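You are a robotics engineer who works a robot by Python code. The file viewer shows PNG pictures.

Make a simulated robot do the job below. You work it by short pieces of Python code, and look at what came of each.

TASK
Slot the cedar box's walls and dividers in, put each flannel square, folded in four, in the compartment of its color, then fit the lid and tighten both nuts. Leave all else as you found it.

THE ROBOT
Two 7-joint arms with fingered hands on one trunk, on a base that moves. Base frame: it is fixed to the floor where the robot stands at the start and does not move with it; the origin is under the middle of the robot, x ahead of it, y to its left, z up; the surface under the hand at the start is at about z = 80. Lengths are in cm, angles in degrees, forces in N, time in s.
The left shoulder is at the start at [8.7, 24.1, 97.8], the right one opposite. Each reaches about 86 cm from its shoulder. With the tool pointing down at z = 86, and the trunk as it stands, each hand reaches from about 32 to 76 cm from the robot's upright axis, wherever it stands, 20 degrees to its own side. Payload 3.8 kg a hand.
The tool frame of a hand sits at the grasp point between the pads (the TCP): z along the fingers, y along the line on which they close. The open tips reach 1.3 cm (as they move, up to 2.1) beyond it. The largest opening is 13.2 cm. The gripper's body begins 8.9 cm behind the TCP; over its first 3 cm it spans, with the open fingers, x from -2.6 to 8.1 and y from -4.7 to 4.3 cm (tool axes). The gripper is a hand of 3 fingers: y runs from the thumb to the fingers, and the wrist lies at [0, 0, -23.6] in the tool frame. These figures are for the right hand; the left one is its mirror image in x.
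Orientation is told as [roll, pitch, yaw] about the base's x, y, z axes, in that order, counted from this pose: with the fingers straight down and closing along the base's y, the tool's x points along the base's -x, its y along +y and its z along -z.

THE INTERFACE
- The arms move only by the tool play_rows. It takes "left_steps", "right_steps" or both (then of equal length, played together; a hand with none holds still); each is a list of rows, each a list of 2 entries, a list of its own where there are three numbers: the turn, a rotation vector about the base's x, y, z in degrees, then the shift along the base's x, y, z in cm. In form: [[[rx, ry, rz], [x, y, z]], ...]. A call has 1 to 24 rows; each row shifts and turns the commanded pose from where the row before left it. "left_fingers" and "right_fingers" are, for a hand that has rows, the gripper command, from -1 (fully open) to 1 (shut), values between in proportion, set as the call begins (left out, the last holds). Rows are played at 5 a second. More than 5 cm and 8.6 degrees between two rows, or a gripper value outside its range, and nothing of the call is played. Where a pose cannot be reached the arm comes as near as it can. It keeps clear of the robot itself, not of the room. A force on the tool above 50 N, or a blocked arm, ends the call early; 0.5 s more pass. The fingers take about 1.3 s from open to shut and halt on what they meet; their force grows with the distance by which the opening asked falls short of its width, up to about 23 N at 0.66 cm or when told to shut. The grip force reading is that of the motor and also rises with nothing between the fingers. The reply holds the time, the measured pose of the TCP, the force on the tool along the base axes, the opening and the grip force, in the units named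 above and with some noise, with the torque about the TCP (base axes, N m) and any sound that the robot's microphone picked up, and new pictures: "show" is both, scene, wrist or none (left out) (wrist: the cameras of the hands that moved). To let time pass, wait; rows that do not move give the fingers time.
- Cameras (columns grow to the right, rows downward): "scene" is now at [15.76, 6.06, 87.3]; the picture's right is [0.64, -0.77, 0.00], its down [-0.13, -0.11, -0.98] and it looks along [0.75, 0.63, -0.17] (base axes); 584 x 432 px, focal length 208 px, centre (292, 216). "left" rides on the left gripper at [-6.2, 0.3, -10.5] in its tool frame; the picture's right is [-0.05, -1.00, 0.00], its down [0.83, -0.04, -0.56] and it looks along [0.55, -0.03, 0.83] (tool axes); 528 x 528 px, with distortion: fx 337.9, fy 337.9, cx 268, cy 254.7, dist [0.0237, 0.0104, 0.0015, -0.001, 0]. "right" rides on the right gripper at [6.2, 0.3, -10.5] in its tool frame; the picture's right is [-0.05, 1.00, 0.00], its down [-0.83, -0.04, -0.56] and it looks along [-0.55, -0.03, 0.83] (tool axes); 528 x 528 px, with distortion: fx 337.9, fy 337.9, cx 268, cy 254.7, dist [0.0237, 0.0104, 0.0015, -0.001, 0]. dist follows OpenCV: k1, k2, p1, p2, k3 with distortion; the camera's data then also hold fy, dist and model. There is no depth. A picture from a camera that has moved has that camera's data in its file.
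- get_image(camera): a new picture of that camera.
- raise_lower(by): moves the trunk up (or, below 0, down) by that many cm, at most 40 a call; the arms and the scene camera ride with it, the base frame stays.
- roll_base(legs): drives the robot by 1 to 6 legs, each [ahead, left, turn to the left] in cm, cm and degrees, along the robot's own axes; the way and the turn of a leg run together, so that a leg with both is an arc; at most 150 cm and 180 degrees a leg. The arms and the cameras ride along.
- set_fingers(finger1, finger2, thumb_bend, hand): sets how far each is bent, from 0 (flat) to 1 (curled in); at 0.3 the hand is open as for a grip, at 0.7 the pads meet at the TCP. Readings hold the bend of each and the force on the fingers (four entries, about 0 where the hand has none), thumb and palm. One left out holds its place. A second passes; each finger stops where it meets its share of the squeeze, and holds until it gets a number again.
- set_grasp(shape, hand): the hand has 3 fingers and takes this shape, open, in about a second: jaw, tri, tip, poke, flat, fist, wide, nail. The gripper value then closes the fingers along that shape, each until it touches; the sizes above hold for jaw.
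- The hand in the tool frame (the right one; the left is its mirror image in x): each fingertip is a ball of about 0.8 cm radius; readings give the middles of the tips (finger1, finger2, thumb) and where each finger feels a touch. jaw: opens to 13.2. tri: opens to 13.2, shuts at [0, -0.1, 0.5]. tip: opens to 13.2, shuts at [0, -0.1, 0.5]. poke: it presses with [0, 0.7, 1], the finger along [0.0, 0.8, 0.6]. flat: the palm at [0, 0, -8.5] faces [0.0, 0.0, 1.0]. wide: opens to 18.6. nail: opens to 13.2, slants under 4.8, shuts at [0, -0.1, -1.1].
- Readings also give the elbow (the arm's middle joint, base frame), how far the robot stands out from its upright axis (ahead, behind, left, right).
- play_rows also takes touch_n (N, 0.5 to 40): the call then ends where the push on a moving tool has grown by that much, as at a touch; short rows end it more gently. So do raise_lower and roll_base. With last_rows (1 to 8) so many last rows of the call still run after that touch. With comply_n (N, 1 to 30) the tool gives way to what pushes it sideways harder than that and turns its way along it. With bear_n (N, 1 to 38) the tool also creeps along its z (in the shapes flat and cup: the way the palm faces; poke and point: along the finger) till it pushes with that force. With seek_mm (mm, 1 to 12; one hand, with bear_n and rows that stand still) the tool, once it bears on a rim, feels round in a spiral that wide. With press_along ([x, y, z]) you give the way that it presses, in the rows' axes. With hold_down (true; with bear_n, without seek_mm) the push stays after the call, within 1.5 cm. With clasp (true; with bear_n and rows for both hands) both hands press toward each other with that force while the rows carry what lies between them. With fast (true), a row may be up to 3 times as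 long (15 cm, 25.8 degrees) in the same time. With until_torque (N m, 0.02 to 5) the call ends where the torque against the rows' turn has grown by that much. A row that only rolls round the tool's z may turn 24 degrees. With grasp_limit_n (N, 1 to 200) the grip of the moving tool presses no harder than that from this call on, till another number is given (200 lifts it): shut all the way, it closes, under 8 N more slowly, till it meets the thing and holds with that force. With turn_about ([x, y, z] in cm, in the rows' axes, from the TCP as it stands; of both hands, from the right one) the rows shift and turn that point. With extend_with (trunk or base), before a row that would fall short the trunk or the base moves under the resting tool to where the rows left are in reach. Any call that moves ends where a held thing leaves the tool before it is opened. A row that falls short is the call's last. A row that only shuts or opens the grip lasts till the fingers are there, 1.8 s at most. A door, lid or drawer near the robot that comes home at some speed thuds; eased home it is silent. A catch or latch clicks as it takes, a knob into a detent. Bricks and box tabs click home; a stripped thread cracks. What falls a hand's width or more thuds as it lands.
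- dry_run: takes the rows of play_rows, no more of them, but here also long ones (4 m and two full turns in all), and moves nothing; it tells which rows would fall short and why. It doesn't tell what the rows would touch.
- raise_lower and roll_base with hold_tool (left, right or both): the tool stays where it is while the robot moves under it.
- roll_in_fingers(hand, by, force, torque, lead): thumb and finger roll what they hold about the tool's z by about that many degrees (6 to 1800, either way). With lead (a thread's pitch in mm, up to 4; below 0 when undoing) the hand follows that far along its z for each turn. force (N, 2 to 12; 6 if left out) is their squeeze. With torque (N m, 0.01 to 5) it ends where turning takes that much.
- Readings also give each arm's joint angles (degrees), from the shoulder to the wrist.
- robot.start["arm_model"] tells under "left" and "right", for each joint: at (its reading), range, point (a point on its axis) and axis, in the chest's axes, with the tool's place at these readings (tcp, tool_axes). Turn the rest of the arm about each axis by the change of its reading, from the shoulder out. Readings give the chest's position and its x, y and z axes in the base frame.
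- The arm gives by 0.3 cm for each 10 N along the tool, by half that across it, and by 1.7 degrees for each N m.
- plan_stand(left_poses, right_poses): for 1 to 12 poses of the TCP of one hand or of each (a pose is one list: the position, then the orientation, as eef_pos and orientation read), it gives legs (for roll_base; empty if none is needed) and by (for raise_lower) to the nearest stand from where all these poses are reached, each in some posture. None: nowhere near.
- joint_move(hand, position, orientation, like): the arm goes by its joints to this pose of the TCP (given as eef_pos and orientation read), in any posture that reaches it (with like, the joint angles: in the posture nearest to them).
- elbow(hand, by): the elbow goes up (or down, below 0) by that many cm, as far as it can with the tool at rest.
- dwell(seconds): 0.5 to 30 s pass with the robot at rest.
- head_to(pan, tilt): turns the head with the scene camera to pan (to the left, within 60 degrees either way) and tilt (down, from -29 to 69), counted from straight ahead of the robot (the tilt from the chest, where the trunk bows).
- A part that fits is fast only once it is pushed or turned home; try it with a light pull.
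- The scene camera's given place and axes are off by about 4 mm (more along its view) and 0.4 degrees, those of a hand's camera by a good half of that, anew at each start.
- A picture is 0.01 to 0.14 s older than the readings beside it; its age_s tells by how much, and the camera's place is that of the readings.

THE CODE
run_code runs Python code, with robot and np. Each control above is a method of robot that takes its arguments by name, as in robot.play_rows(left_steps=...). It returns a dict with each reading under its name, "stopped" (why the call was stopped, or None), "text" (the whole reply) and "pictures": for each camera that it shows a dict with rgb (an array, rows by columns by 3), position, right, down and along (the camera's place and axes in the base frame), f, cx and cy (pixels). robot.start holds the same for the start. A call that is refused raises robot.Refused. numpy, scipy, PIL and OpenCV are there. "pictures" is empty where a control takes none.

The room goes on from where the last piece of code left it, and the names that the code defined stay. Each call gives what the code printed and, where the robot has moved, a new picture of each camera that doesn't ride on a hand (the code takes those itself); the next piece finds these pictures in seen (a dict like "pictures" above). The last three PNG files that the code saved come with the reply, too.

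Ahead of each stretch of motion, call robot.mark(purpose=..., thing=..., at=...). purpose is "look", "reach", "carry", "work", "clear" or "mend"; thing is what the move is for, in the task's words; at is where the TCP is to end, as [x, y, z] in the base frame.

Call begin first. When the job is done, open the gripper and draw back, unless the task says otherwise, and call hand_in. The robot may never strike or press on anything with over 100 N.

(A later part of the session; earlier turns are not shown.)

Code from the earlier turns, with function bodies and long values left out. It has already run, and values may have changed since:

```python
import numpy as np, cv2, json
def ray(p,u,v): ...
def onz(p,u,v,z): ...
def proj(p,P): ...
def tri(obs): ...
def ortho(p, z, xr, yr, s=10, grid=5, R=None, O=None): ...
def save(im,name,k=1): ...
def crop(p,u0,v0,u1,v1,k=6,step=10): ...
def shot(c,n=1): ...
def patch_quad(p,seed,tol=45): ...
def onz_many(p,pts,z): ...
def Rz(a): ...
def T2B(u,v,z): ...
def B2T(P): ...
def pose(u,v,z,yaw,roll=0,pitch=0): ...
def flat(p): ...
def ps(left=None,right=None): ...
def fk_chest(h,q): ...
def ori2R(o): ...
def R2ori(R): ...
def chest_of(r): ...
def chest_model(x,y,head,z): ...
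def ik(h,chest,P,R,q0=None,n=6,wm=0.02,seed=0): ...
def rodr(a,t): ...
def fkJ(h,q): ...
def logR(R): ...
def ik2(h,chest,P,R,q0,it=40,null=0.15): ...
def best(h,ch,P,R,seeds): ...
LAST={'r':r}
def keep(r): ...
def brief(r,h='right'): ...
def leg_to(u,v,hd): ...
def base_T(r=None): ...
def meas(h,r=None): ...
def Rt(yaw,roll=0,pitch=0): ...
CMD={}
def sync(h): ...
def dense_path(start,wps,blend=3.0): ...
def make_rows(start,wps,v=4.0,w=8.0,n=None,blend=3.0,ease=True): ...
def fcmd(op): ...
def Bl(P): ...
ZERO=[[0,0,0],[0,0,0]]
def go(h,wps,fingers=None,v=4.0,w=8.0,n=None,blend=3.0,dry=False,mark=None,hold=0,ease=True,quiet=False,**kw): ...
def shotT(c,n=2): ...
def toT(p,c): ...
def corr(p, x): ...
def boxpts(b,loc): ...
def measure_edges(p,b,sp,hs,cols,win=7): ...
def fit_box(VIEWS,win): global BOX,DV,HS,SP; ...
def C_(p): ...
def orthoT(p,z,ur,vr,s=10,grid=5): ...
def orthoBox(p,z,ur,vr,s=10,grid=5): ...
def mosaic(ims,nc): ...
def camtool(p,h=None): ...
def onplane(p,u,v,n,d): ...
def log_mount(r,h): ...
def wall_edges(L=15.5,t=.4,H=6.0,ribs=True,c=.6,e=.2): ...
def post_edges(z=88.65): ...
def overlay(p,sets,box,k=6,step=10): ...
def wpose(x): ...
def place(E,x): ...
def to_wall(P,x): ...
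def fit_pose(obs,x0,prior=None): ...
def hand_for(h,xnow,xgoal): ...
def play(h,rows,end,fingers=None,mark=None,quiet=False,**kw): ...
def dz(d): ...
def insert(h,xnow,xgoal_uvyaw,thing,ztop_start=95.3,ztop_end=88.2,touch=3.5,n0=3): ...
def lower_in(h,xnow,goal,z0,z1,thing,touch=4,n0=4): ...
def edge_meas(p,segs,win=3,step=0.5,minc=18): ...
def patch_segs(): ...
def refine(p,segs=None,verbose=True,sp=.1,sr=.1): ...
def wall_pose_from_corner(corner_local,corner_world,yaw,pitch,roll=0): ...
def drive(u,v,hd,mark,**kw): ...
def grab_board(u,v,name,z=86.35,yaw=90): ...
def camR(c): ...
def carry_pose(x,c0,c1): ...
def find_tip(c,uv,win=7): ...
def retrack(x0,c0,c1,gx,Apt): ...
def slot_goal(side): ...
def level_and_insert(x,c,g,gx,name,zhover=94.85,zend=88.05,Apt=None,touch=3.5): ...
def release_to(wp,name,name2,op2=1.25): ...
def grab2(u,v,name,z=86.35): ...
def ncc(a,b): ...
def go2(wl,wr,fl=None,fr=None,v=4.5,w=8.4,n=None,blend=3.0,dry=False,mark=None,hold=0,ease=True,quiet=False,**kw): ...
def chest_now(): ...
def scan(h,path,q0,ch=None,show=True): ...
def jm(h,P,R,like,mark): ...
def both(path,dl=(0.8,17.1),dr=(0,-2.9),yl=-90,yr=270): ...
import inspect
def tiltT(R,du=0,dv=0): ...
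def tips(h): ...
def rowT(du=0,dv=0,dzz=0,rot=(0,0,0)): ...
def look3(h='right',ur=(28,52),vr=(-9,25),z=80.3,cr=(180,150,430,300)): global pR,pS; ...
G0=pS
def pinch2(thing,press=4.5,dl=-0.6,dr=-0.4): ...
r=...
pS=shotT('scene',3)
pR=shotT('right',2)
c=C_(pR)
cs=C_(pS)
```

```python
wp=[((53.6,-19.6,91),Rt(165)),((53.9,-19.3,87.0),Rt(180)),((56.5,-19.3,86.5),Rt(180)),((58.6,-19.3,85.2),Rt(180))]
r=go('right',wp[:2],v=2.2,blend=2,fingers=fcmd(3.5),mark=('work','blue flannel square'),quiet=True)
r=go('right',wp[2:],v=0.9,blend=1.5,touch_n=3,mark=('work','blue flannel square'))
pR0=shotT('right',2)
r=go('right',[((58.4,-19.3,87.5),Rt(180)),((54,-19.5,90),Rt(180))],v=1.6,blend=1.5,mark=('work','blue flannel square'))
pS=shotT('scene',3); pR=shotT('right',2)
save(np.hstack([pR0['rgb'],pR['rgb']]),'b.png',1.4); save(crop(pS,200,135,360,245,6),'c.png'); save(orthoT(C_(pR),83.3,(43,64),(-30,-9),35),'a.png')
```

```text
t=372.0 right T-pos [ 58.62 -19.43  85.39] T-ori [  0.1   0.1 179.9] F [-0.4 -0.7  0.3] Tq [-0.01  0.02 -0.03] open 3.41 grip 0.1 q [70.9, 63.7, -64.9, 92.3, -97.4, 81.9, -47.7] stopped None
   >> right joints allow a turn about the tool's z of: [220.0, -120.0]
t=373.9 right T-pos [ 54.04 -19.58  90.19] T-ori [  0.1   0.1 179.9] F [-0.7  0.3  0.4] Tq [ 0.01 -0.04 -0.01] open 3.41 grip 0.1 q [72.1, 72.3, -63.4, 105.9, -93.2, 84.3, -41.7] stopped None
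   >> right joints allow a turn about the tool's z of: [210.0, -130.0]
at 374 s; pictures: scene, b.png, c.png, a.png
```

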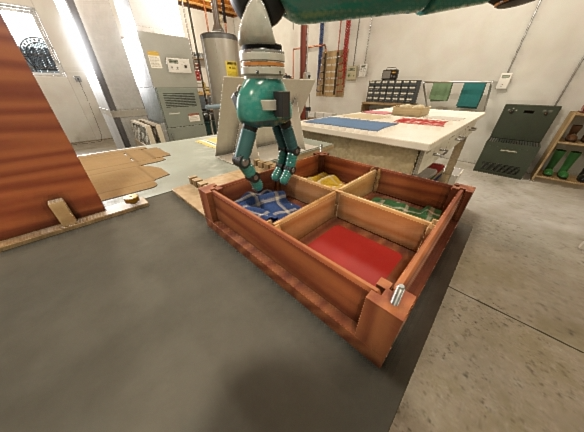

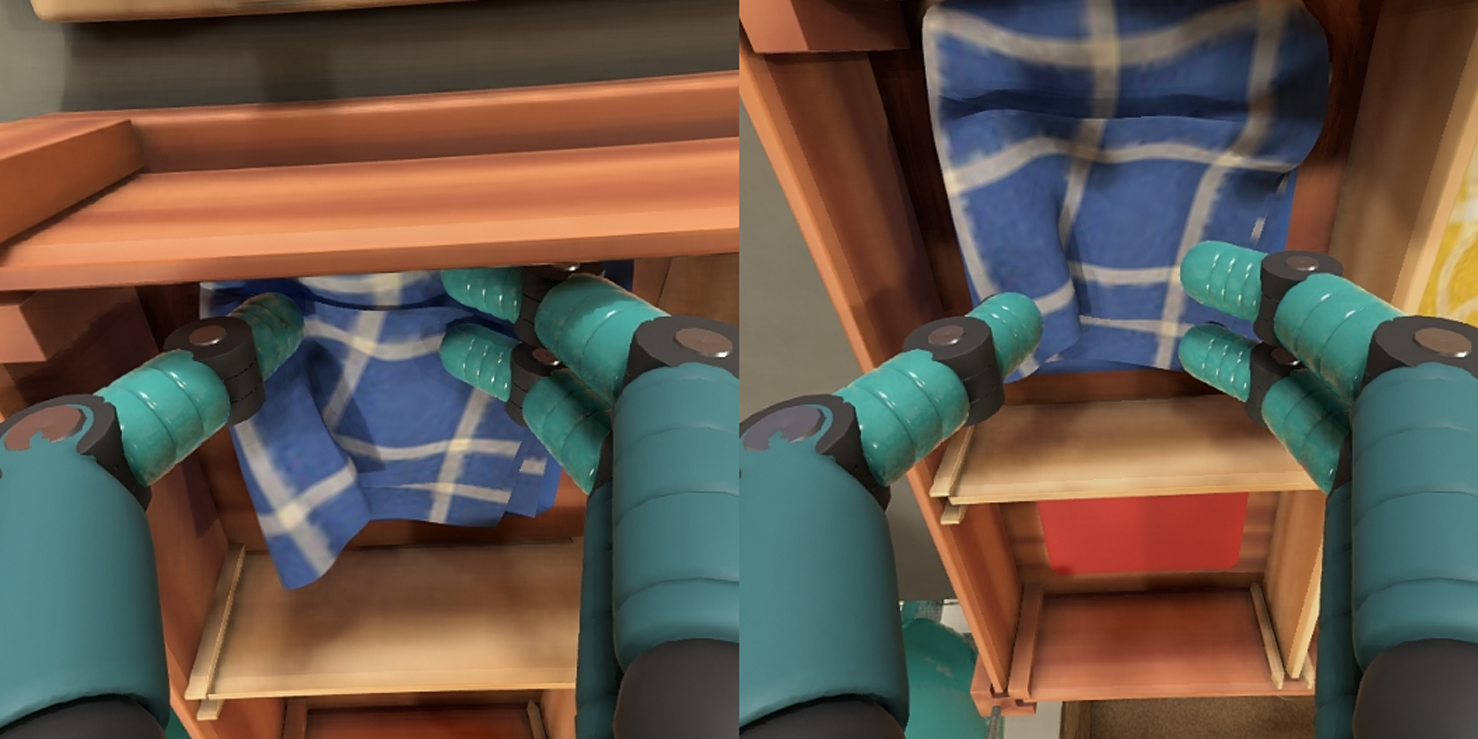

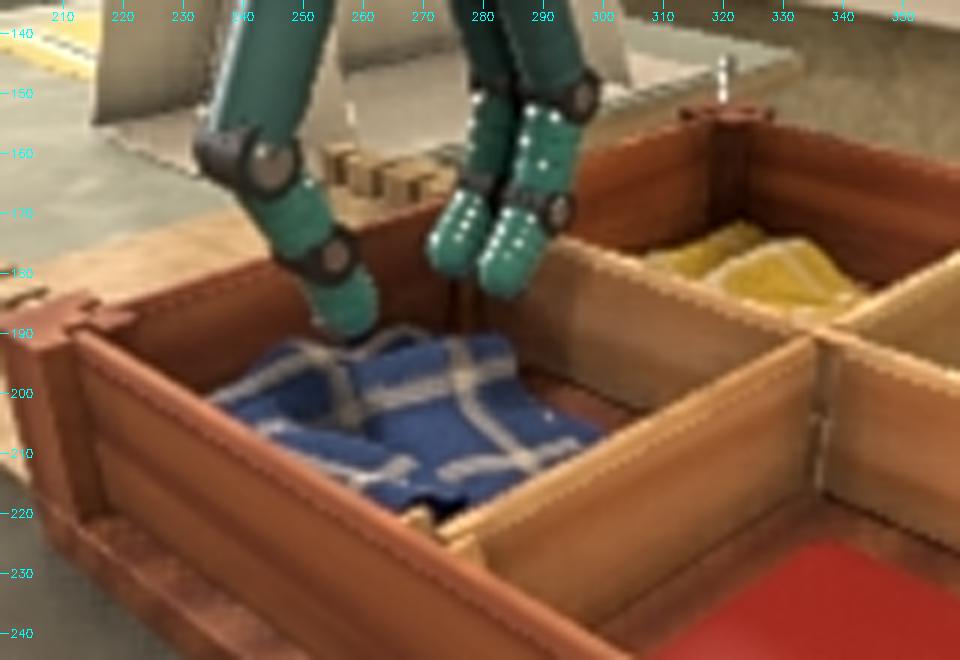

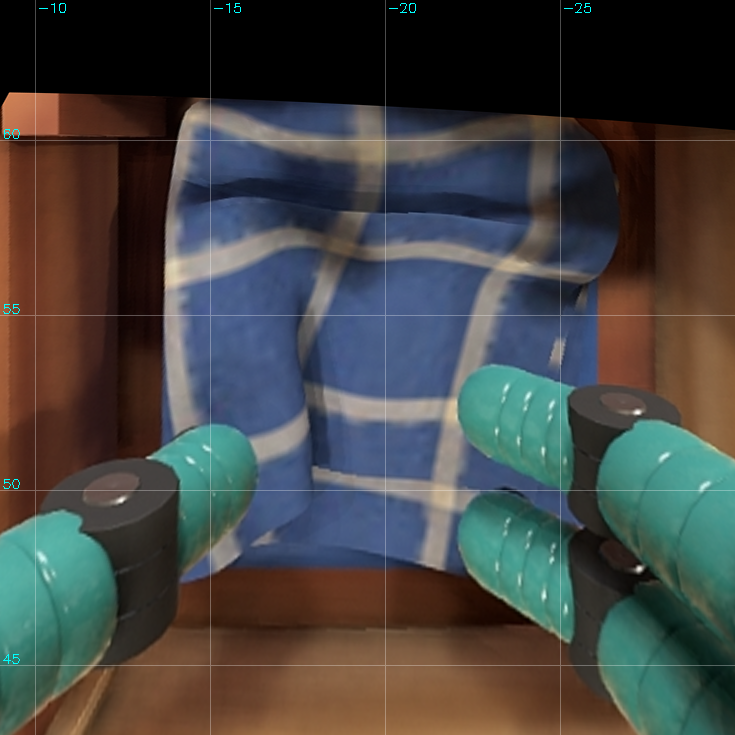

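```python
Rr=tiltT(Rt(180),du=5)
r=go('right',[((53.4,-19.4,85.0),Rr)],v=1.6,mark=('work','blue flannel square'),quiet=True)
r=keep(robot.play_rows(right_steps=[ZERO]*3,bear_n=1.5)); brief(r); print(tips('right'))
r=keep(robot.play_rows(right_steps=[rowT(-0.45,-0.15,0)]*5,bear_n=1.5)); sync('right'); brief(r); print(tips('right'))
p=CMD['right'][0]
r=go('right',[(p+np.array([0,0,4]),Rt(180)),((55,-19,96),Rt(195))],v=2.5,blend=1.5,mark=('clear','blue flannel square'))
pS=shotT('scene',3); pR=shotT('right',2)
save(pR['rgb'],'b.png',2); save(crop(pS,200,135,360,245,6),'c.png'); save(orthoT(C_(pR),83.3,(43,64),(-30,-9),35),'a.png')
```

```text
t=376.1 right T-pos [ 53.4  -19.38  84.96] T-ori [ -4.8   0.  179.9] F [0.3 0.1 0.6] Tq [-0.04 -0.04  0.01] open 3.41 grip 0.1 q [65.1, 71.9, -63.8, 104.4, -94.5, 75.7, -44.9] stopped None
   >> right joints allow a turn about the tool's z of: [220.0, -120.0]
[[ 54.61 -21.86  84.13]
 [ 52.2  -21.85  84.14]
 [ 53.35 -16.61  84.74]]
t=377.6 right T-pos [ 51.16 -20.1   84.79] T-ori [ -4.8   0.1 179.9] F [-0.3  0.1 -0.1] Tq [-0.05 -0.02 -0.01] open 3.41 grip 0.0 q [62.8, 75.3, -63.6, 109.2, -95.0, 74.1, -43.5] stopped None
   >> right joints allow a turn about the tool's z of: [210.0, -130.0]
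[[ 52.38 -22.59  83.96]
 [ 49.97 -22.57  83.97]
 [ 51.11 -17.34  84.57]]
t=379.3 right T-pos [ 54.79 -18.98  95.76] T-ori [  -0.2    0.  -164.9] F [ 0.3 -0.1 -0.5] Tq [ 0.   -0.04 -0.01] open 3.43 grip 0.0 q [76.8, 72.5, -59.8, 104.4, -88.6, 91.0, -57.2] stopped None
   >> right joints allow a turn about the tool's z of: [230.0, -110.0]
at 379 s; pictures: scene, b.png, c.png, a.png
```

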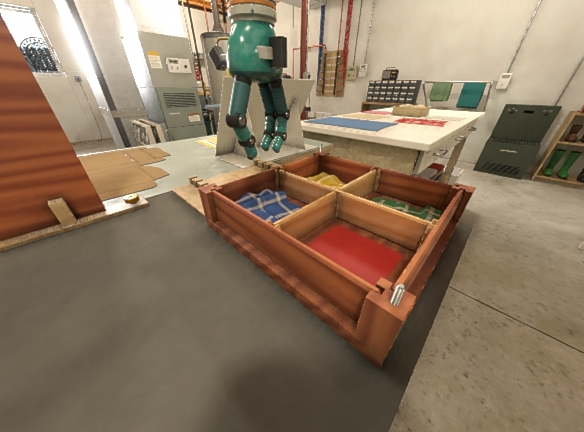

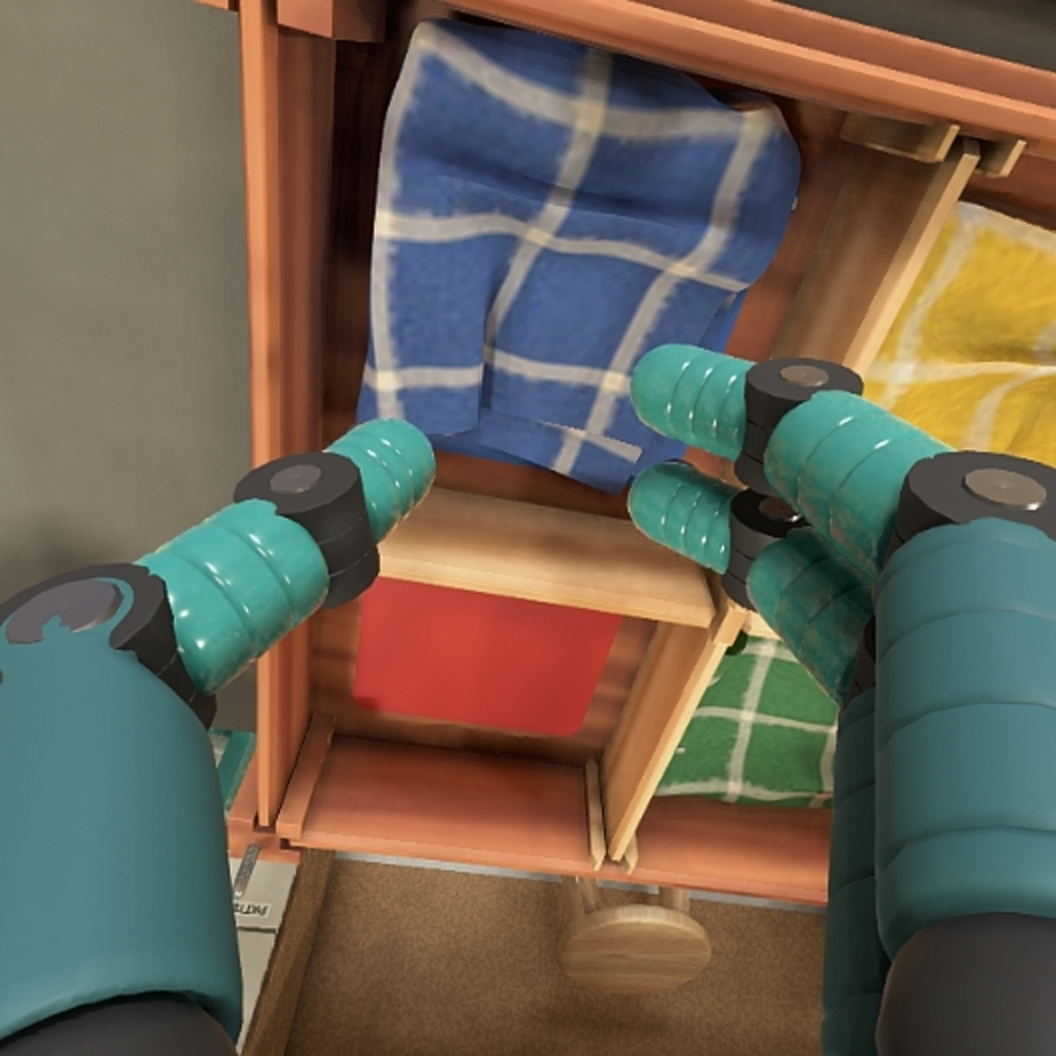

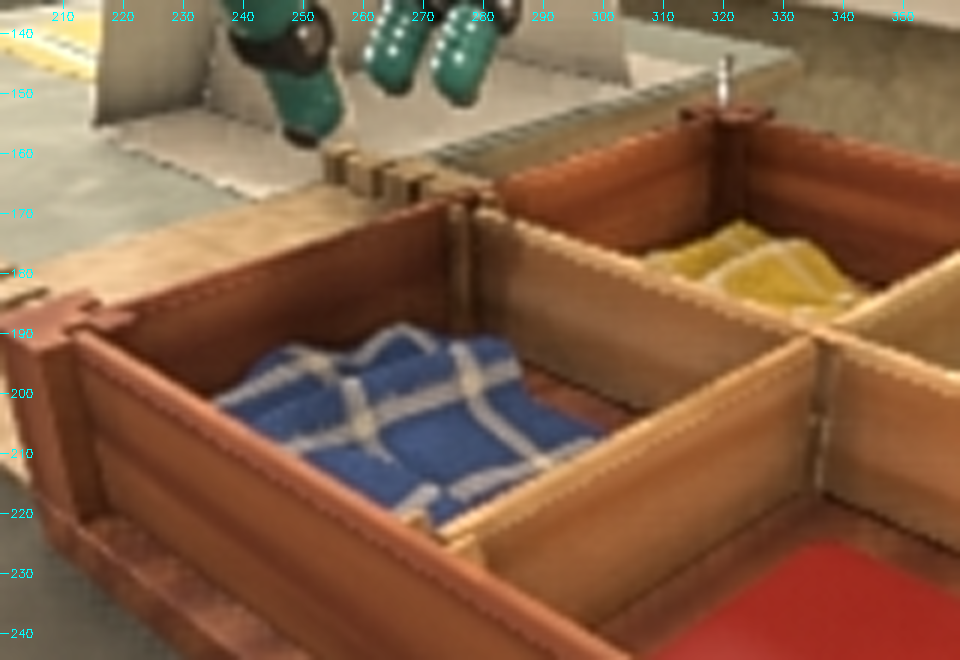

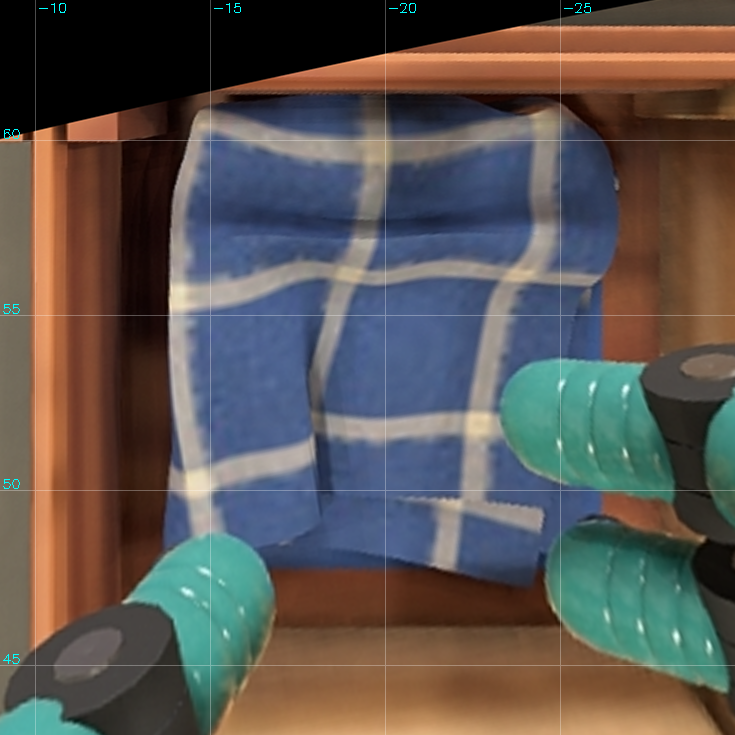

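```python
print(robot.start.get('stands out'), LAST['r'].get('stands out'))
c=C_(G0)
for px in [(455,738),(462,722)]:
    print(np.round(onz(c,px[0]/2,px[1]/2,0.0),1))
robot.mark(purpose='look',thing='red flannel square',at=Bl(CMD['right'][0]))
r=keep(robot.head_to(pan=30,tilt=50))
pS=shotT('scene',3); save(pS['rgb'],'a.png',2)
print(pS['position'])
```

```text
[42.1, 29.1, 52.1, 41.4] [54.7, 28.0, 52.9, 55.4]
[27.3 42.8  0. ]
[30.  43.1  0. ]
[ 27.09808198  13.62596612 102.18      ]
at 381 s; pictures: scene, a.png
```

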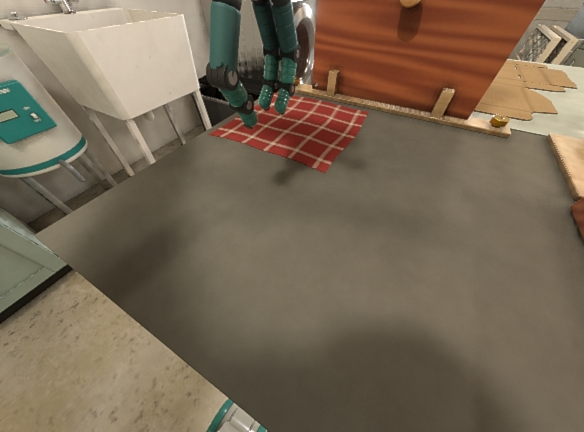

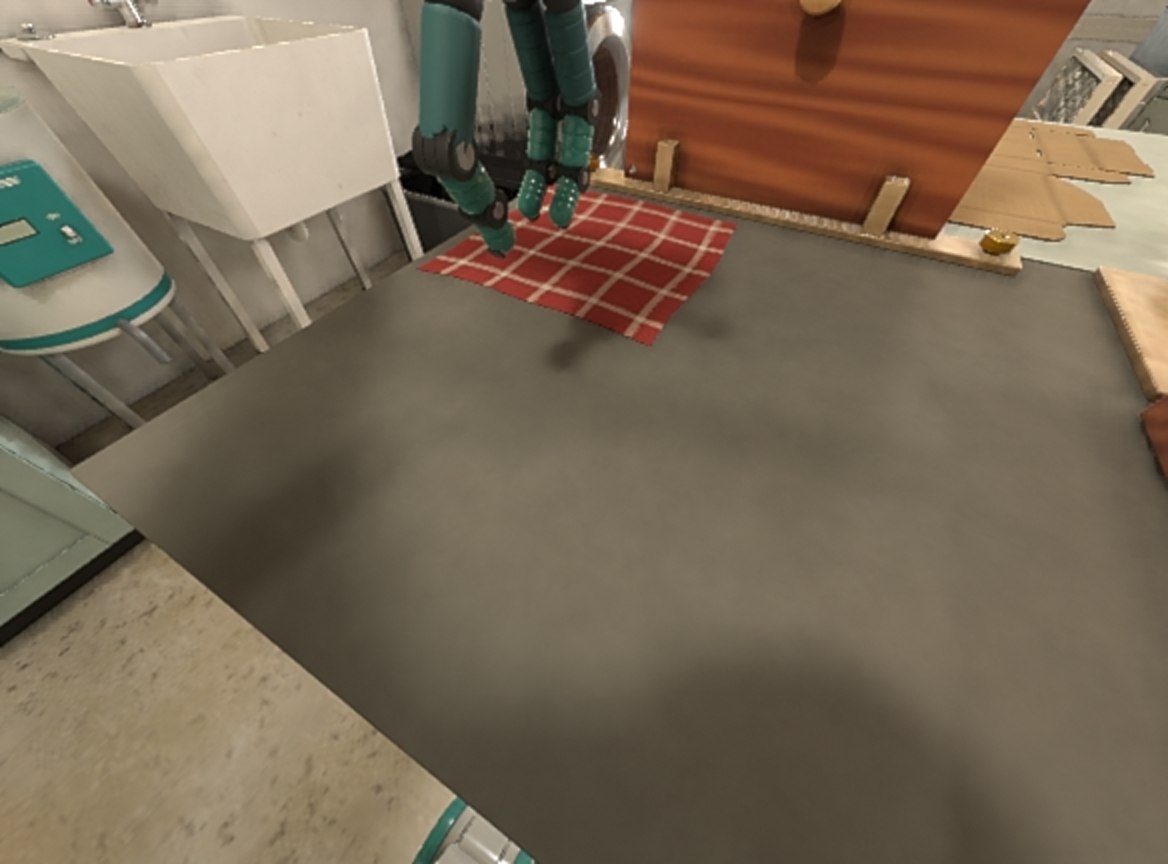

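```python
c=C_(pS)
for px in [(458,798),(415,862)]:
    print([ (np.round(onz(c,px[0]/2,px[1]/2,z),1).tolist()) for z in (5,15,25,35)])
print(ps(left=[pose(66.7,44,81.4,-90),pose(64.5,40,94.5,-90)],right=[pose(66.4,24.5,81.4,270),pose(64.5,21,94.5,270)]))
ch=chest_model(9.8,15,11,117.5) if len(inspect.signature(chest_model).parameters)>=4 else None
```

```text
[[15.3, 31.6, 5.0], [16.6, 29.8, 15.0], [17.9, 27.9, 25.0], [19.2, 26.1, 35.0]]
[[5.9, 32.6, 5.0], [8.1, 30.7, 15.0], [10.4, 28.7, 25.0], [12.7, 26.7, 35.0]]
legs: [[0.0, 7.5, 0.0], [0.0, 0.0, 15.0]]
by: -10.0
at 381 s; pictures: scene
```

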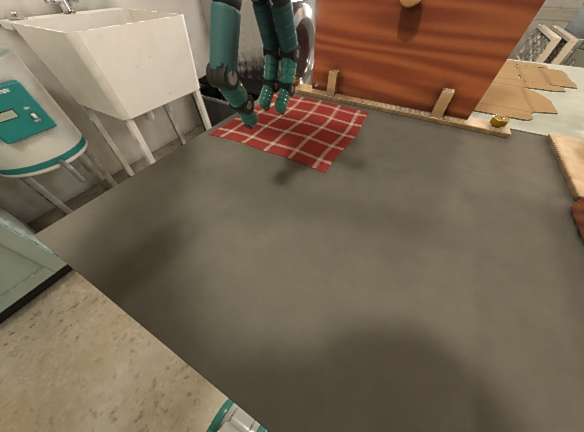

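```python
r=drive(9.3,17.3,9,('reach','red flannel square'))
print(CMD['left'][0],CMD['right'][0],R2ori(CMD['left'][1]),R2ori(CMD['right'][1]))
r=keep(robot.head_to(pan=5,tilt=38))
RRr=tiltT(Rt(269),dv=-0.8); RLr=tiltT(Rt(-91),dv=-0.8)
wr=[((62,12,94),Rt(245)),((66,23.8,88),Rt(266)),((66.4,24.5,82.2),RRr)]
wl=[((58,44,90),Rt(-88)),((66,44.1,87),Rt(-91)),((66.7,44.0,82.2),RLr)]
if go2(wl,wr,dry=True,blend=4):
    r=go2(wl,wr,fl=fcmd(5.0),fr=fcmd(5.0),blend=4,mark=('reach','red flannel square'),hold=1)
    print(tips('left'),tips('right'))
    pS=shotT('scene',2); pR=shotT('right',2); pL=shotT('left',2)
    save(np.hstack([pL['rgb'],pR['rgb']]),'b.png'); save(np.hstack([orthoT(C_(pL),80.15,(56,78),(34,50),25),orthoT(C_(pR),80.15,(56,78),(18,34),25)]),'c.png')
```

```text
leg [0.75, 6.91, 10.1] -> (array([ 9.7 , 16.64]), 9.1, 117.38) None
[44.22985035 42.50454491 90.98      ] [59.50926247 -3.65251702 95.77      ] [  0.    0.1 -79.6] [   0.     0.  -154.7]
11 rows: every row is in reach
t=387.2 left T-pos [66.83 44.22 82.17] T-ori [  0.8  -0.  -91. ] F [-0.4 -0.4  0.3] Tq [-0.03 -0.01  0.03] open 5.07 grip 0.1 q [89.5, 35.3, -89.8, 51.1, -82.1, 71.1, -156.8] stopped None
   >> left joints allow a turn about the tool's z of: [10.0, -330.0] | right joints allow a turn about the tool's z of: [300.0, -50.0]
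t=387.2 right T-pos [66.35 24.7  82.37] T-ori [  0.6  -0.1 -91.2] F [0.2 0.8 0.2] Tq [ 0.   -0.04 -0.03] open 4.93 grip 0.0 q [86.9, 17.0, -72.6, 47.8, -100.7, 80.9, -121.7] stopped None
   >> left joints allow a turn about the tool's z of: [10.0, -330.0] | right joints allow a turn about the tool's z of: [300.0, -50.0]
[[70.14 43.04 81.74]
 [70.1  45.43 81.79]
 [63.42 44.22 81.8 ]] [[69.76 25.88 81.87]
 [69.61 23.46 81.82]
 [62.9  24.75 81.9 ]]
at 387 s; pictures: scene, b.png, c.png
```

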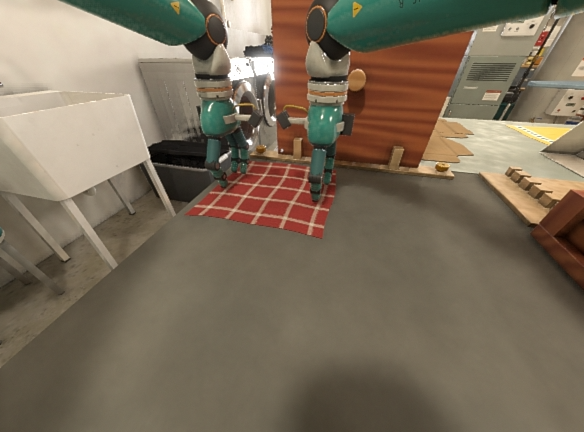

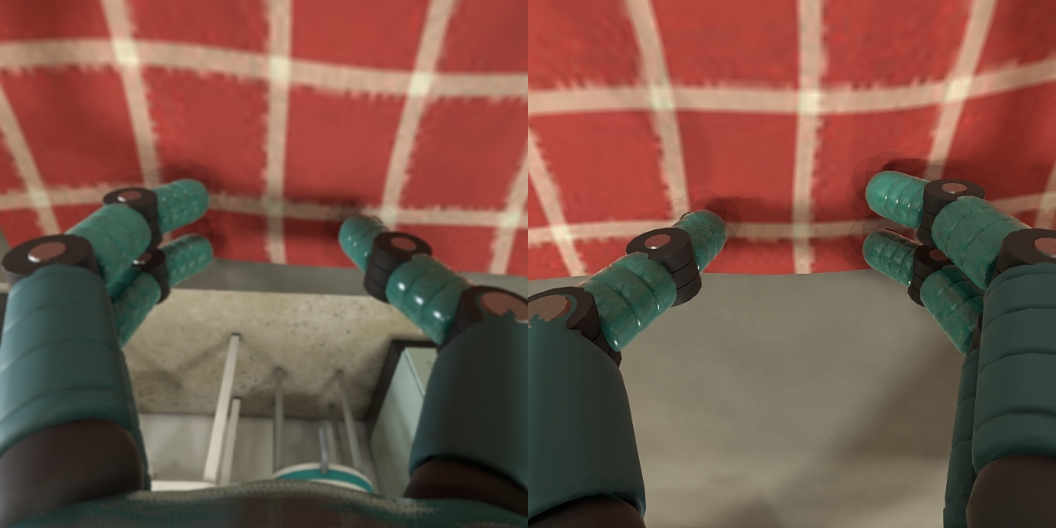

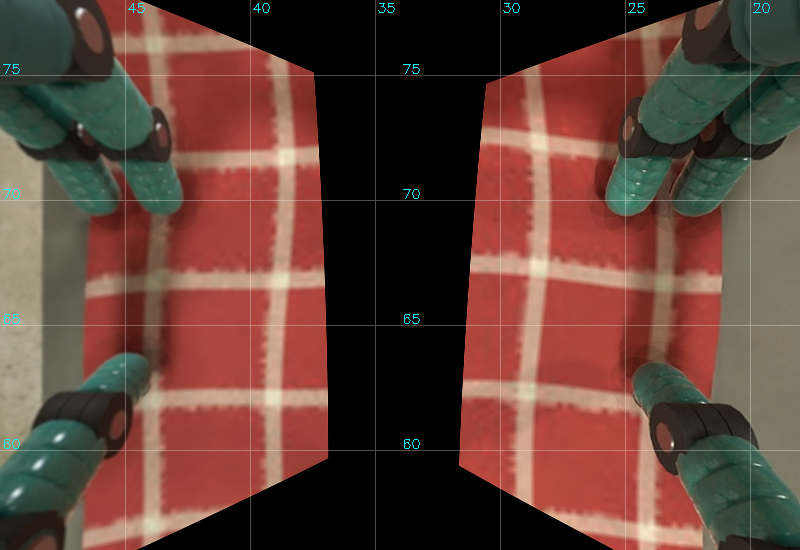

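```python
robot.mark(purpose='reach',thing='red flannel square',at=Bl((66.6,24.6,81.4)))
r=keep(robot.play_rows(left_steps=[rowT(0.02,-0.17,-0.3,rot=(0,-0.05,0))]*2+[ZERO]*4,right_steps=[rowT(0.15,-0.05,-0.4,rot=(0,-0.1,0))]*2+[ZERO]*4,bear_n=5.5))
brief(r,'left');brief(r,'right'); print(tips('left'),tips('right'),r.get('left_mean force'),r.get('right_mean force'))
```

```text
t=388.6 left T-pos [66.89 43.74 81.47] T-ori [  0.6   0.3 -90.9] F [0.2 2.6 5.4] Tq [0.08 0.1  0.  ] open 4.96 grip 0.1 q [89.0, 33.8, -89.8, 49.1, -82.2, 71.0, -157.5] stopped None
   >> left joints allow a turn about the tool's z of: [10.0, -330.0] | right joints allow a turn about the tool's z of: [300.0, -50.0]
t=388.6 right T-pos [66.56 24.55 81.43] T-ori [  0.8  -0.2 -91.2] F [-1.  -1.4  7.4] Tq [-0.06 -0.07  0.  ] open 5.01 grip 0.0 q [86.5, 15.9, -72.9, 45.2, -100.8, 79.9, -123.2] stopped None
   >> left joints allow a turn about the tool's z of: [10.0, -330.0] | right joints allow a turn about the tool's z of: [300.0, -50.0]
[[70.2  42.57 81.02]
 [70.16 44.96 81.08]
 [63.48 43.74 81.11]] [[69.81 25.69 80.99]
 [69.79 23.25 81.02]
 [63.11 24.61 80.95]] [-0.74, 1.91, 8.5] [-0.22, -0.85, 8.96]
at 389 s; pictures: scene
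```

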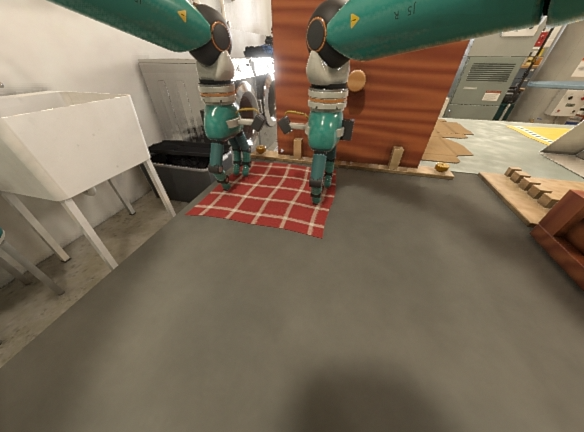

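```python
r=keep(robot.play_rows(left_steps=[ZERO]*10,right_steps=[ZERO]*10,left_fingers=1,right_fingers=1,bear_n=5.5,grasp_limit_n=10))
brief(r,'left');brief(r,'right'); print(r['left_fingertips'],r['right_fingertips']); sync('left');sync('right')
pS=shotT('scene',3); pR=shotT('right',2); pL=shotT('left',2)
save(np.hstack([pL['rgb'],pR['rgb']]),'b.png',1.3); save(crop(pS,170,145,360,245,6),'a.png')
```

```text
t=391.2 left T-pos [66.99 43.55 81.45] T-ori [  1.1  -0.3 -90.9] F [2.  0.3 4.5] Tq [-0.04 -0.02  0.  ] open 0.2 grip 9.9 q [88.9, 34.1, -89.6, 49.7, -82.1, 70.4, -157.3] stopped None
   >> left joints allow a turn about the tool's z of: [10.0, -330.0] | right joints allow a turn about the tool's z of: [300.0, -50.0]
t=391.2 right T-pos [66.56 24.48 81.6 ] T-ori [  1.2   0.  -90.6] F [0.3 1.2 5.7] Tq [-0.06 -0.01  0.01] open 0.0 grip 8.8 q [86.5, 16.5, -73.0, 46.5, -101.1, 79.7, -122.9] stopped None
   >> left joints allow a turn about the tool's z of: [10.0, -330.0] | right joints allow a turn about the tool's z of: [300.0, -50.0]
[[-1.21, 0.26, 0.44], [1.15, 0.24, 0.42], [0.03, -1.36, 0.31]] [[1.2, 1.54, 0.49], [-1.15, 1.01, 0.58], [0.0, -0.49, 0.4]]
at 392 s; pictures: scene, b.png, a.png
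```

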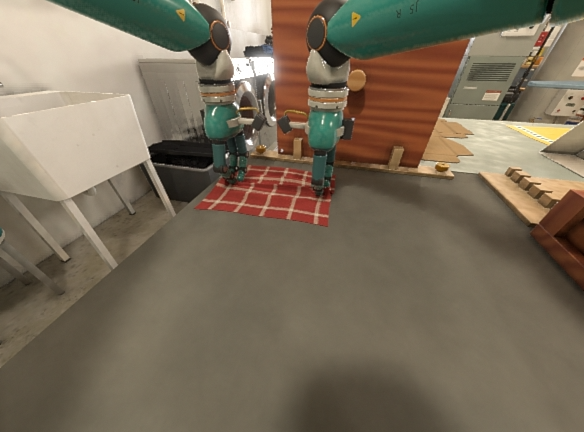

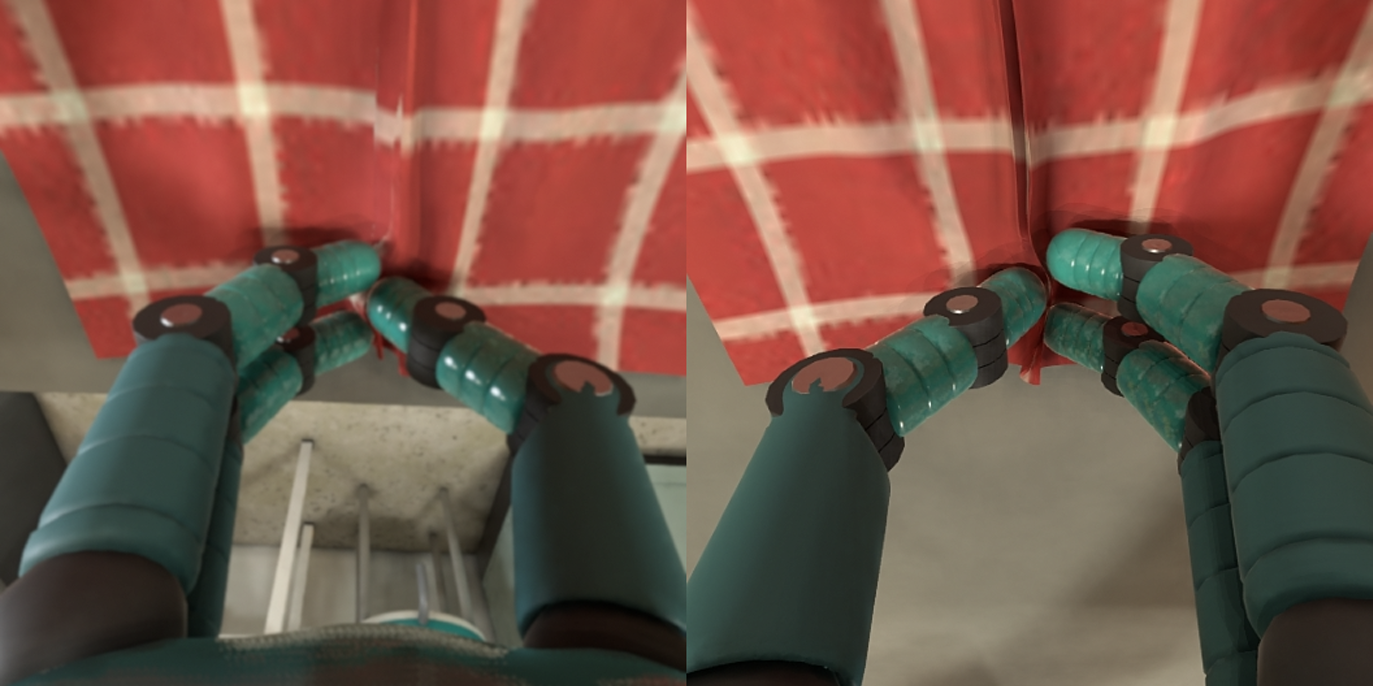

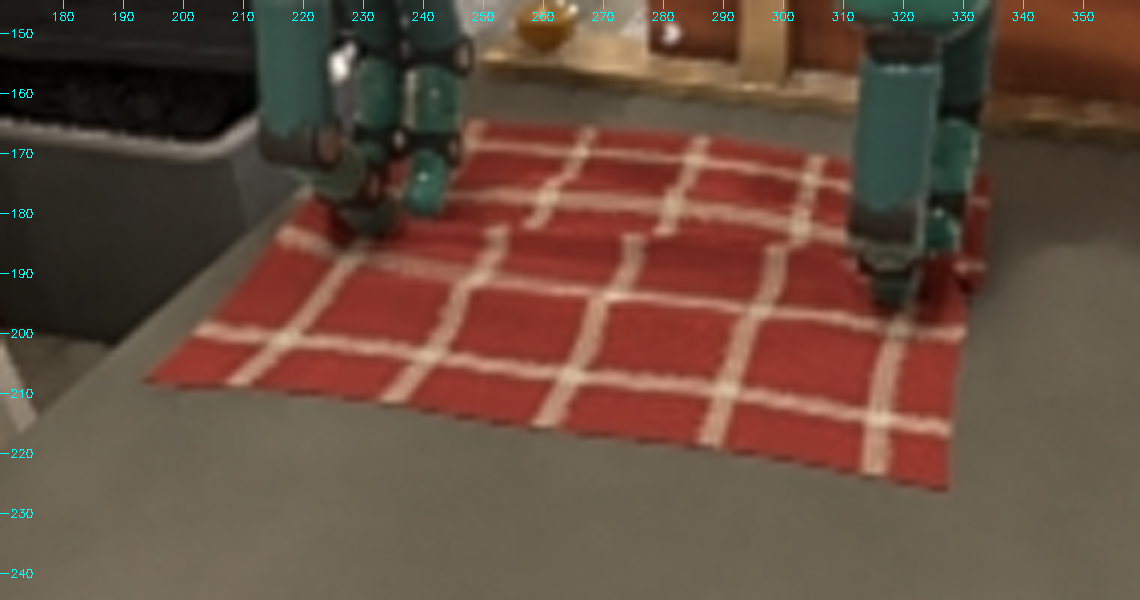

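```python
robot.mark(purpose='work',thing='red flannel square',at=Bl((66.3,24.6,85.5)))
wl=[((66.7,43.4,85.5),Rt(-91))]
wr=[((66.35,24.6,85.5),Rt(269))]
r=go2(wl,wr,v=0.8,fl=1,fr=1,grasp_limit_n=12); print(r['left_fingertips'],r['right_fingertips'])
pS=shotT('scene',3); pR=shotT('right',2); pL=shotT('left',2)
save(np.hstack([pL['rgb'],pR['rgb']]),'b.png',1.3); save(crop(pS,170,125,360,245,6),'a.png')
```

```text
t=394.1 left T-pos [66.72 43.59 85.21] T-ori [ -0.1  -0.  -91. ] F [-0.5 -1.  -0.6] Tq [-0.01  0.03  0.  ] open 0.0 grip 12.0 q [92.0, 36.9, -88.9, 53.7, -81.2, 74.5, -155.5] stopped None
   >> left joints allow a turn about the tool's z of: [10.0, -330.0] | right joints allow a turn about the tool's z of: [300.0, -50.0]
t=394.1 right T-pos [66.38 24.57 85.13] T-ori [  0.    0.2 -91.2] F [-0.1  0.4  0.1] Tq [0.03 0.03 0.02] open 0.0 grip 12.1 q [89.0, 18.7, -71.6, 49.6, -98.7, 83.6, -121.5] stopped None
   >> left joints allow a turn about the tool's z of: [10.0, -330.0] | right joints allow a turn about the tool's z of: [300.0, -50.0]
[[-1.26, -0.01, 0.45], [1.15, 0.24, 0.42], [0.02, -1.14, 0.29]] [[1.29, 1.08, 0.36], [-1.17, 0.92, 0.65], [-0.05, -0.51, 0.41]]
at 394 s; pictures: scene, b.png, a.png
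```

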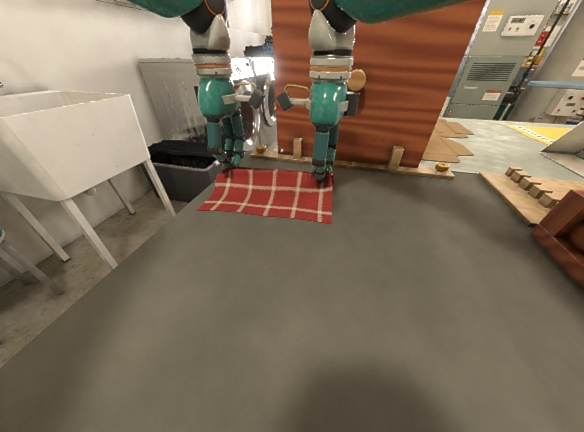

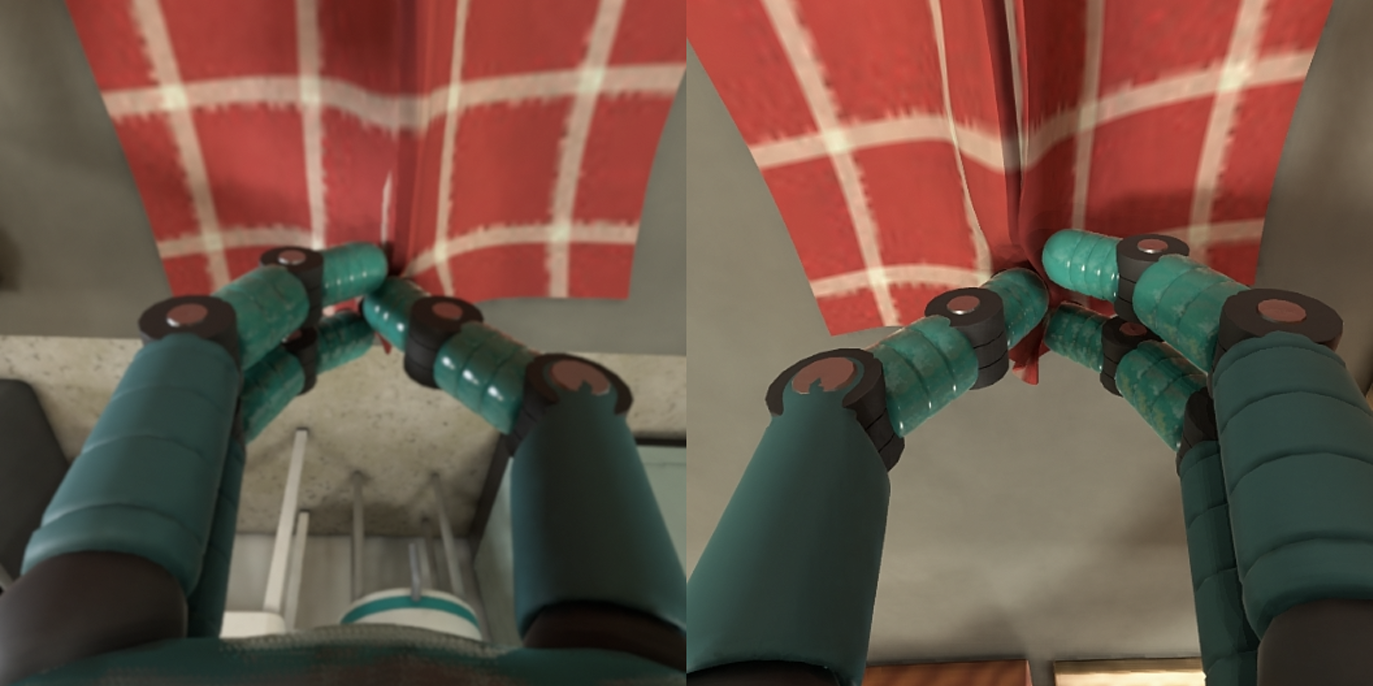

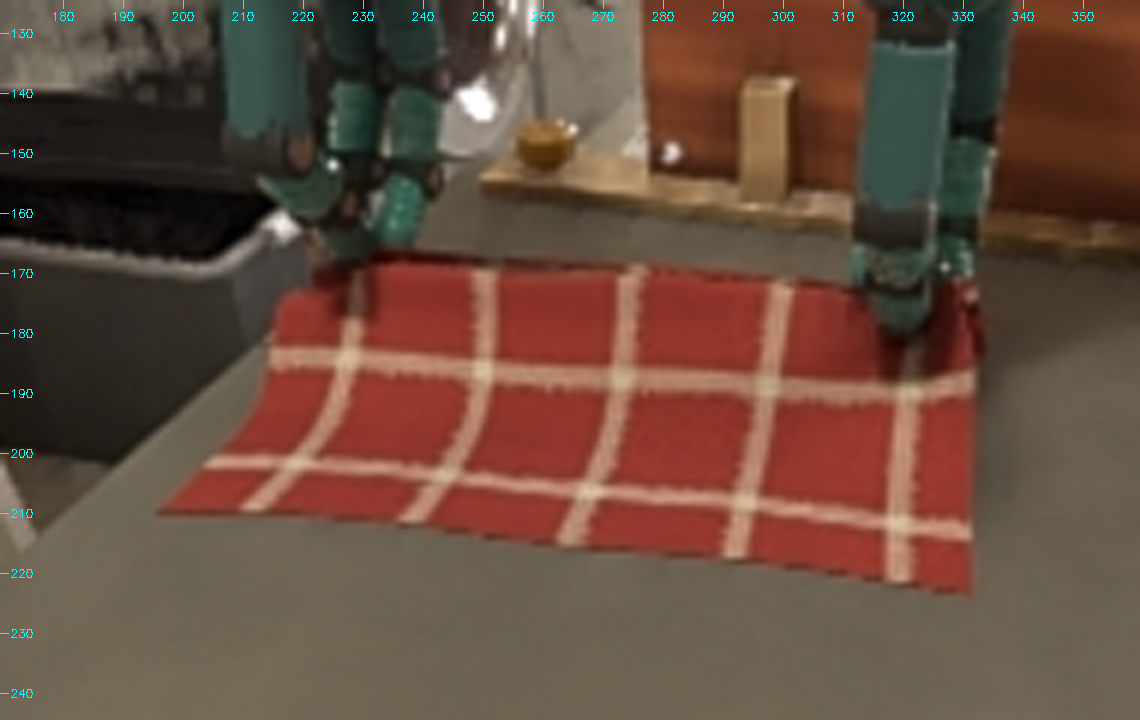

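```python
wl=[((66.3,43.4,91.5),Rt(-91)),((65,40,95.0),Rt(-90)),((62.5,28.4,95.0),Rt(-90))]
wr=[((66.0,24.6,91.5),Rt(269)),((64.9,21.2,95.0),Rt(270)),((62.5,9.6,95.0),Rt(270))]
if go2(wl,wr,v=2.0,dry=True):
    r=go2(wl,wr,v=2.0,mark=('work','red flannel square')); print(r['left_fingertips'],r['right_fingertips'])
pS=shotT('scene',3); pR=shotT('right',2); pL=shotT('left',2)
save(np.hstack([pL['rgb'],pR['rgb']]),'b.png',1.3); save(crop(pS,230,100,440,240,5),'a.png')
```

```text
13 rows: every row is in reach
t=397.3 left T-pos [62.36 28.56 94.72] T-ori [ -0.2   0.  -90.1] F [ 0.3 -0.   0.3] Tq [-0.03 -0.02  0.01] open 0.0 grip 11.9 q [104.1, 32.1, -87.4, 69.7, -78.2, 80.7, -131.7] stopped None
   >> left joints allow a turn about the tool's z of: [40.0, -330.0] | right joints allow a turn about the tool's z of: [290.0, -50.0]
t=397.3 right T-pos [62.55  9.55 94.55] T-ori [ -0.2   0.1 -90.3] F [-0.6  0.2  0. ] Tq [ 0.02 -0.02 -0.03] open 0.0 grip 12.0 q [86.0, 51.2, -65.8, 89.9, -92.0, 92.0, -114.1] stopped None
   >> left joints allow a turn about the tool's z of: [40.0, -330.0] | right joints allow a turn about the tool's z of: [290.0, -50.0]
[[-1.26, -0.01, 0.45], [1.15, 0.24, 0.42], [0.02, -1.14, 0.29]] [[1.29, 1.08, 0.36], [-1.17, 0.92, 0.65], [-0.05, -0.51, 0.41]]
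at 398 s; pictures: scene, b.png, a.png
```

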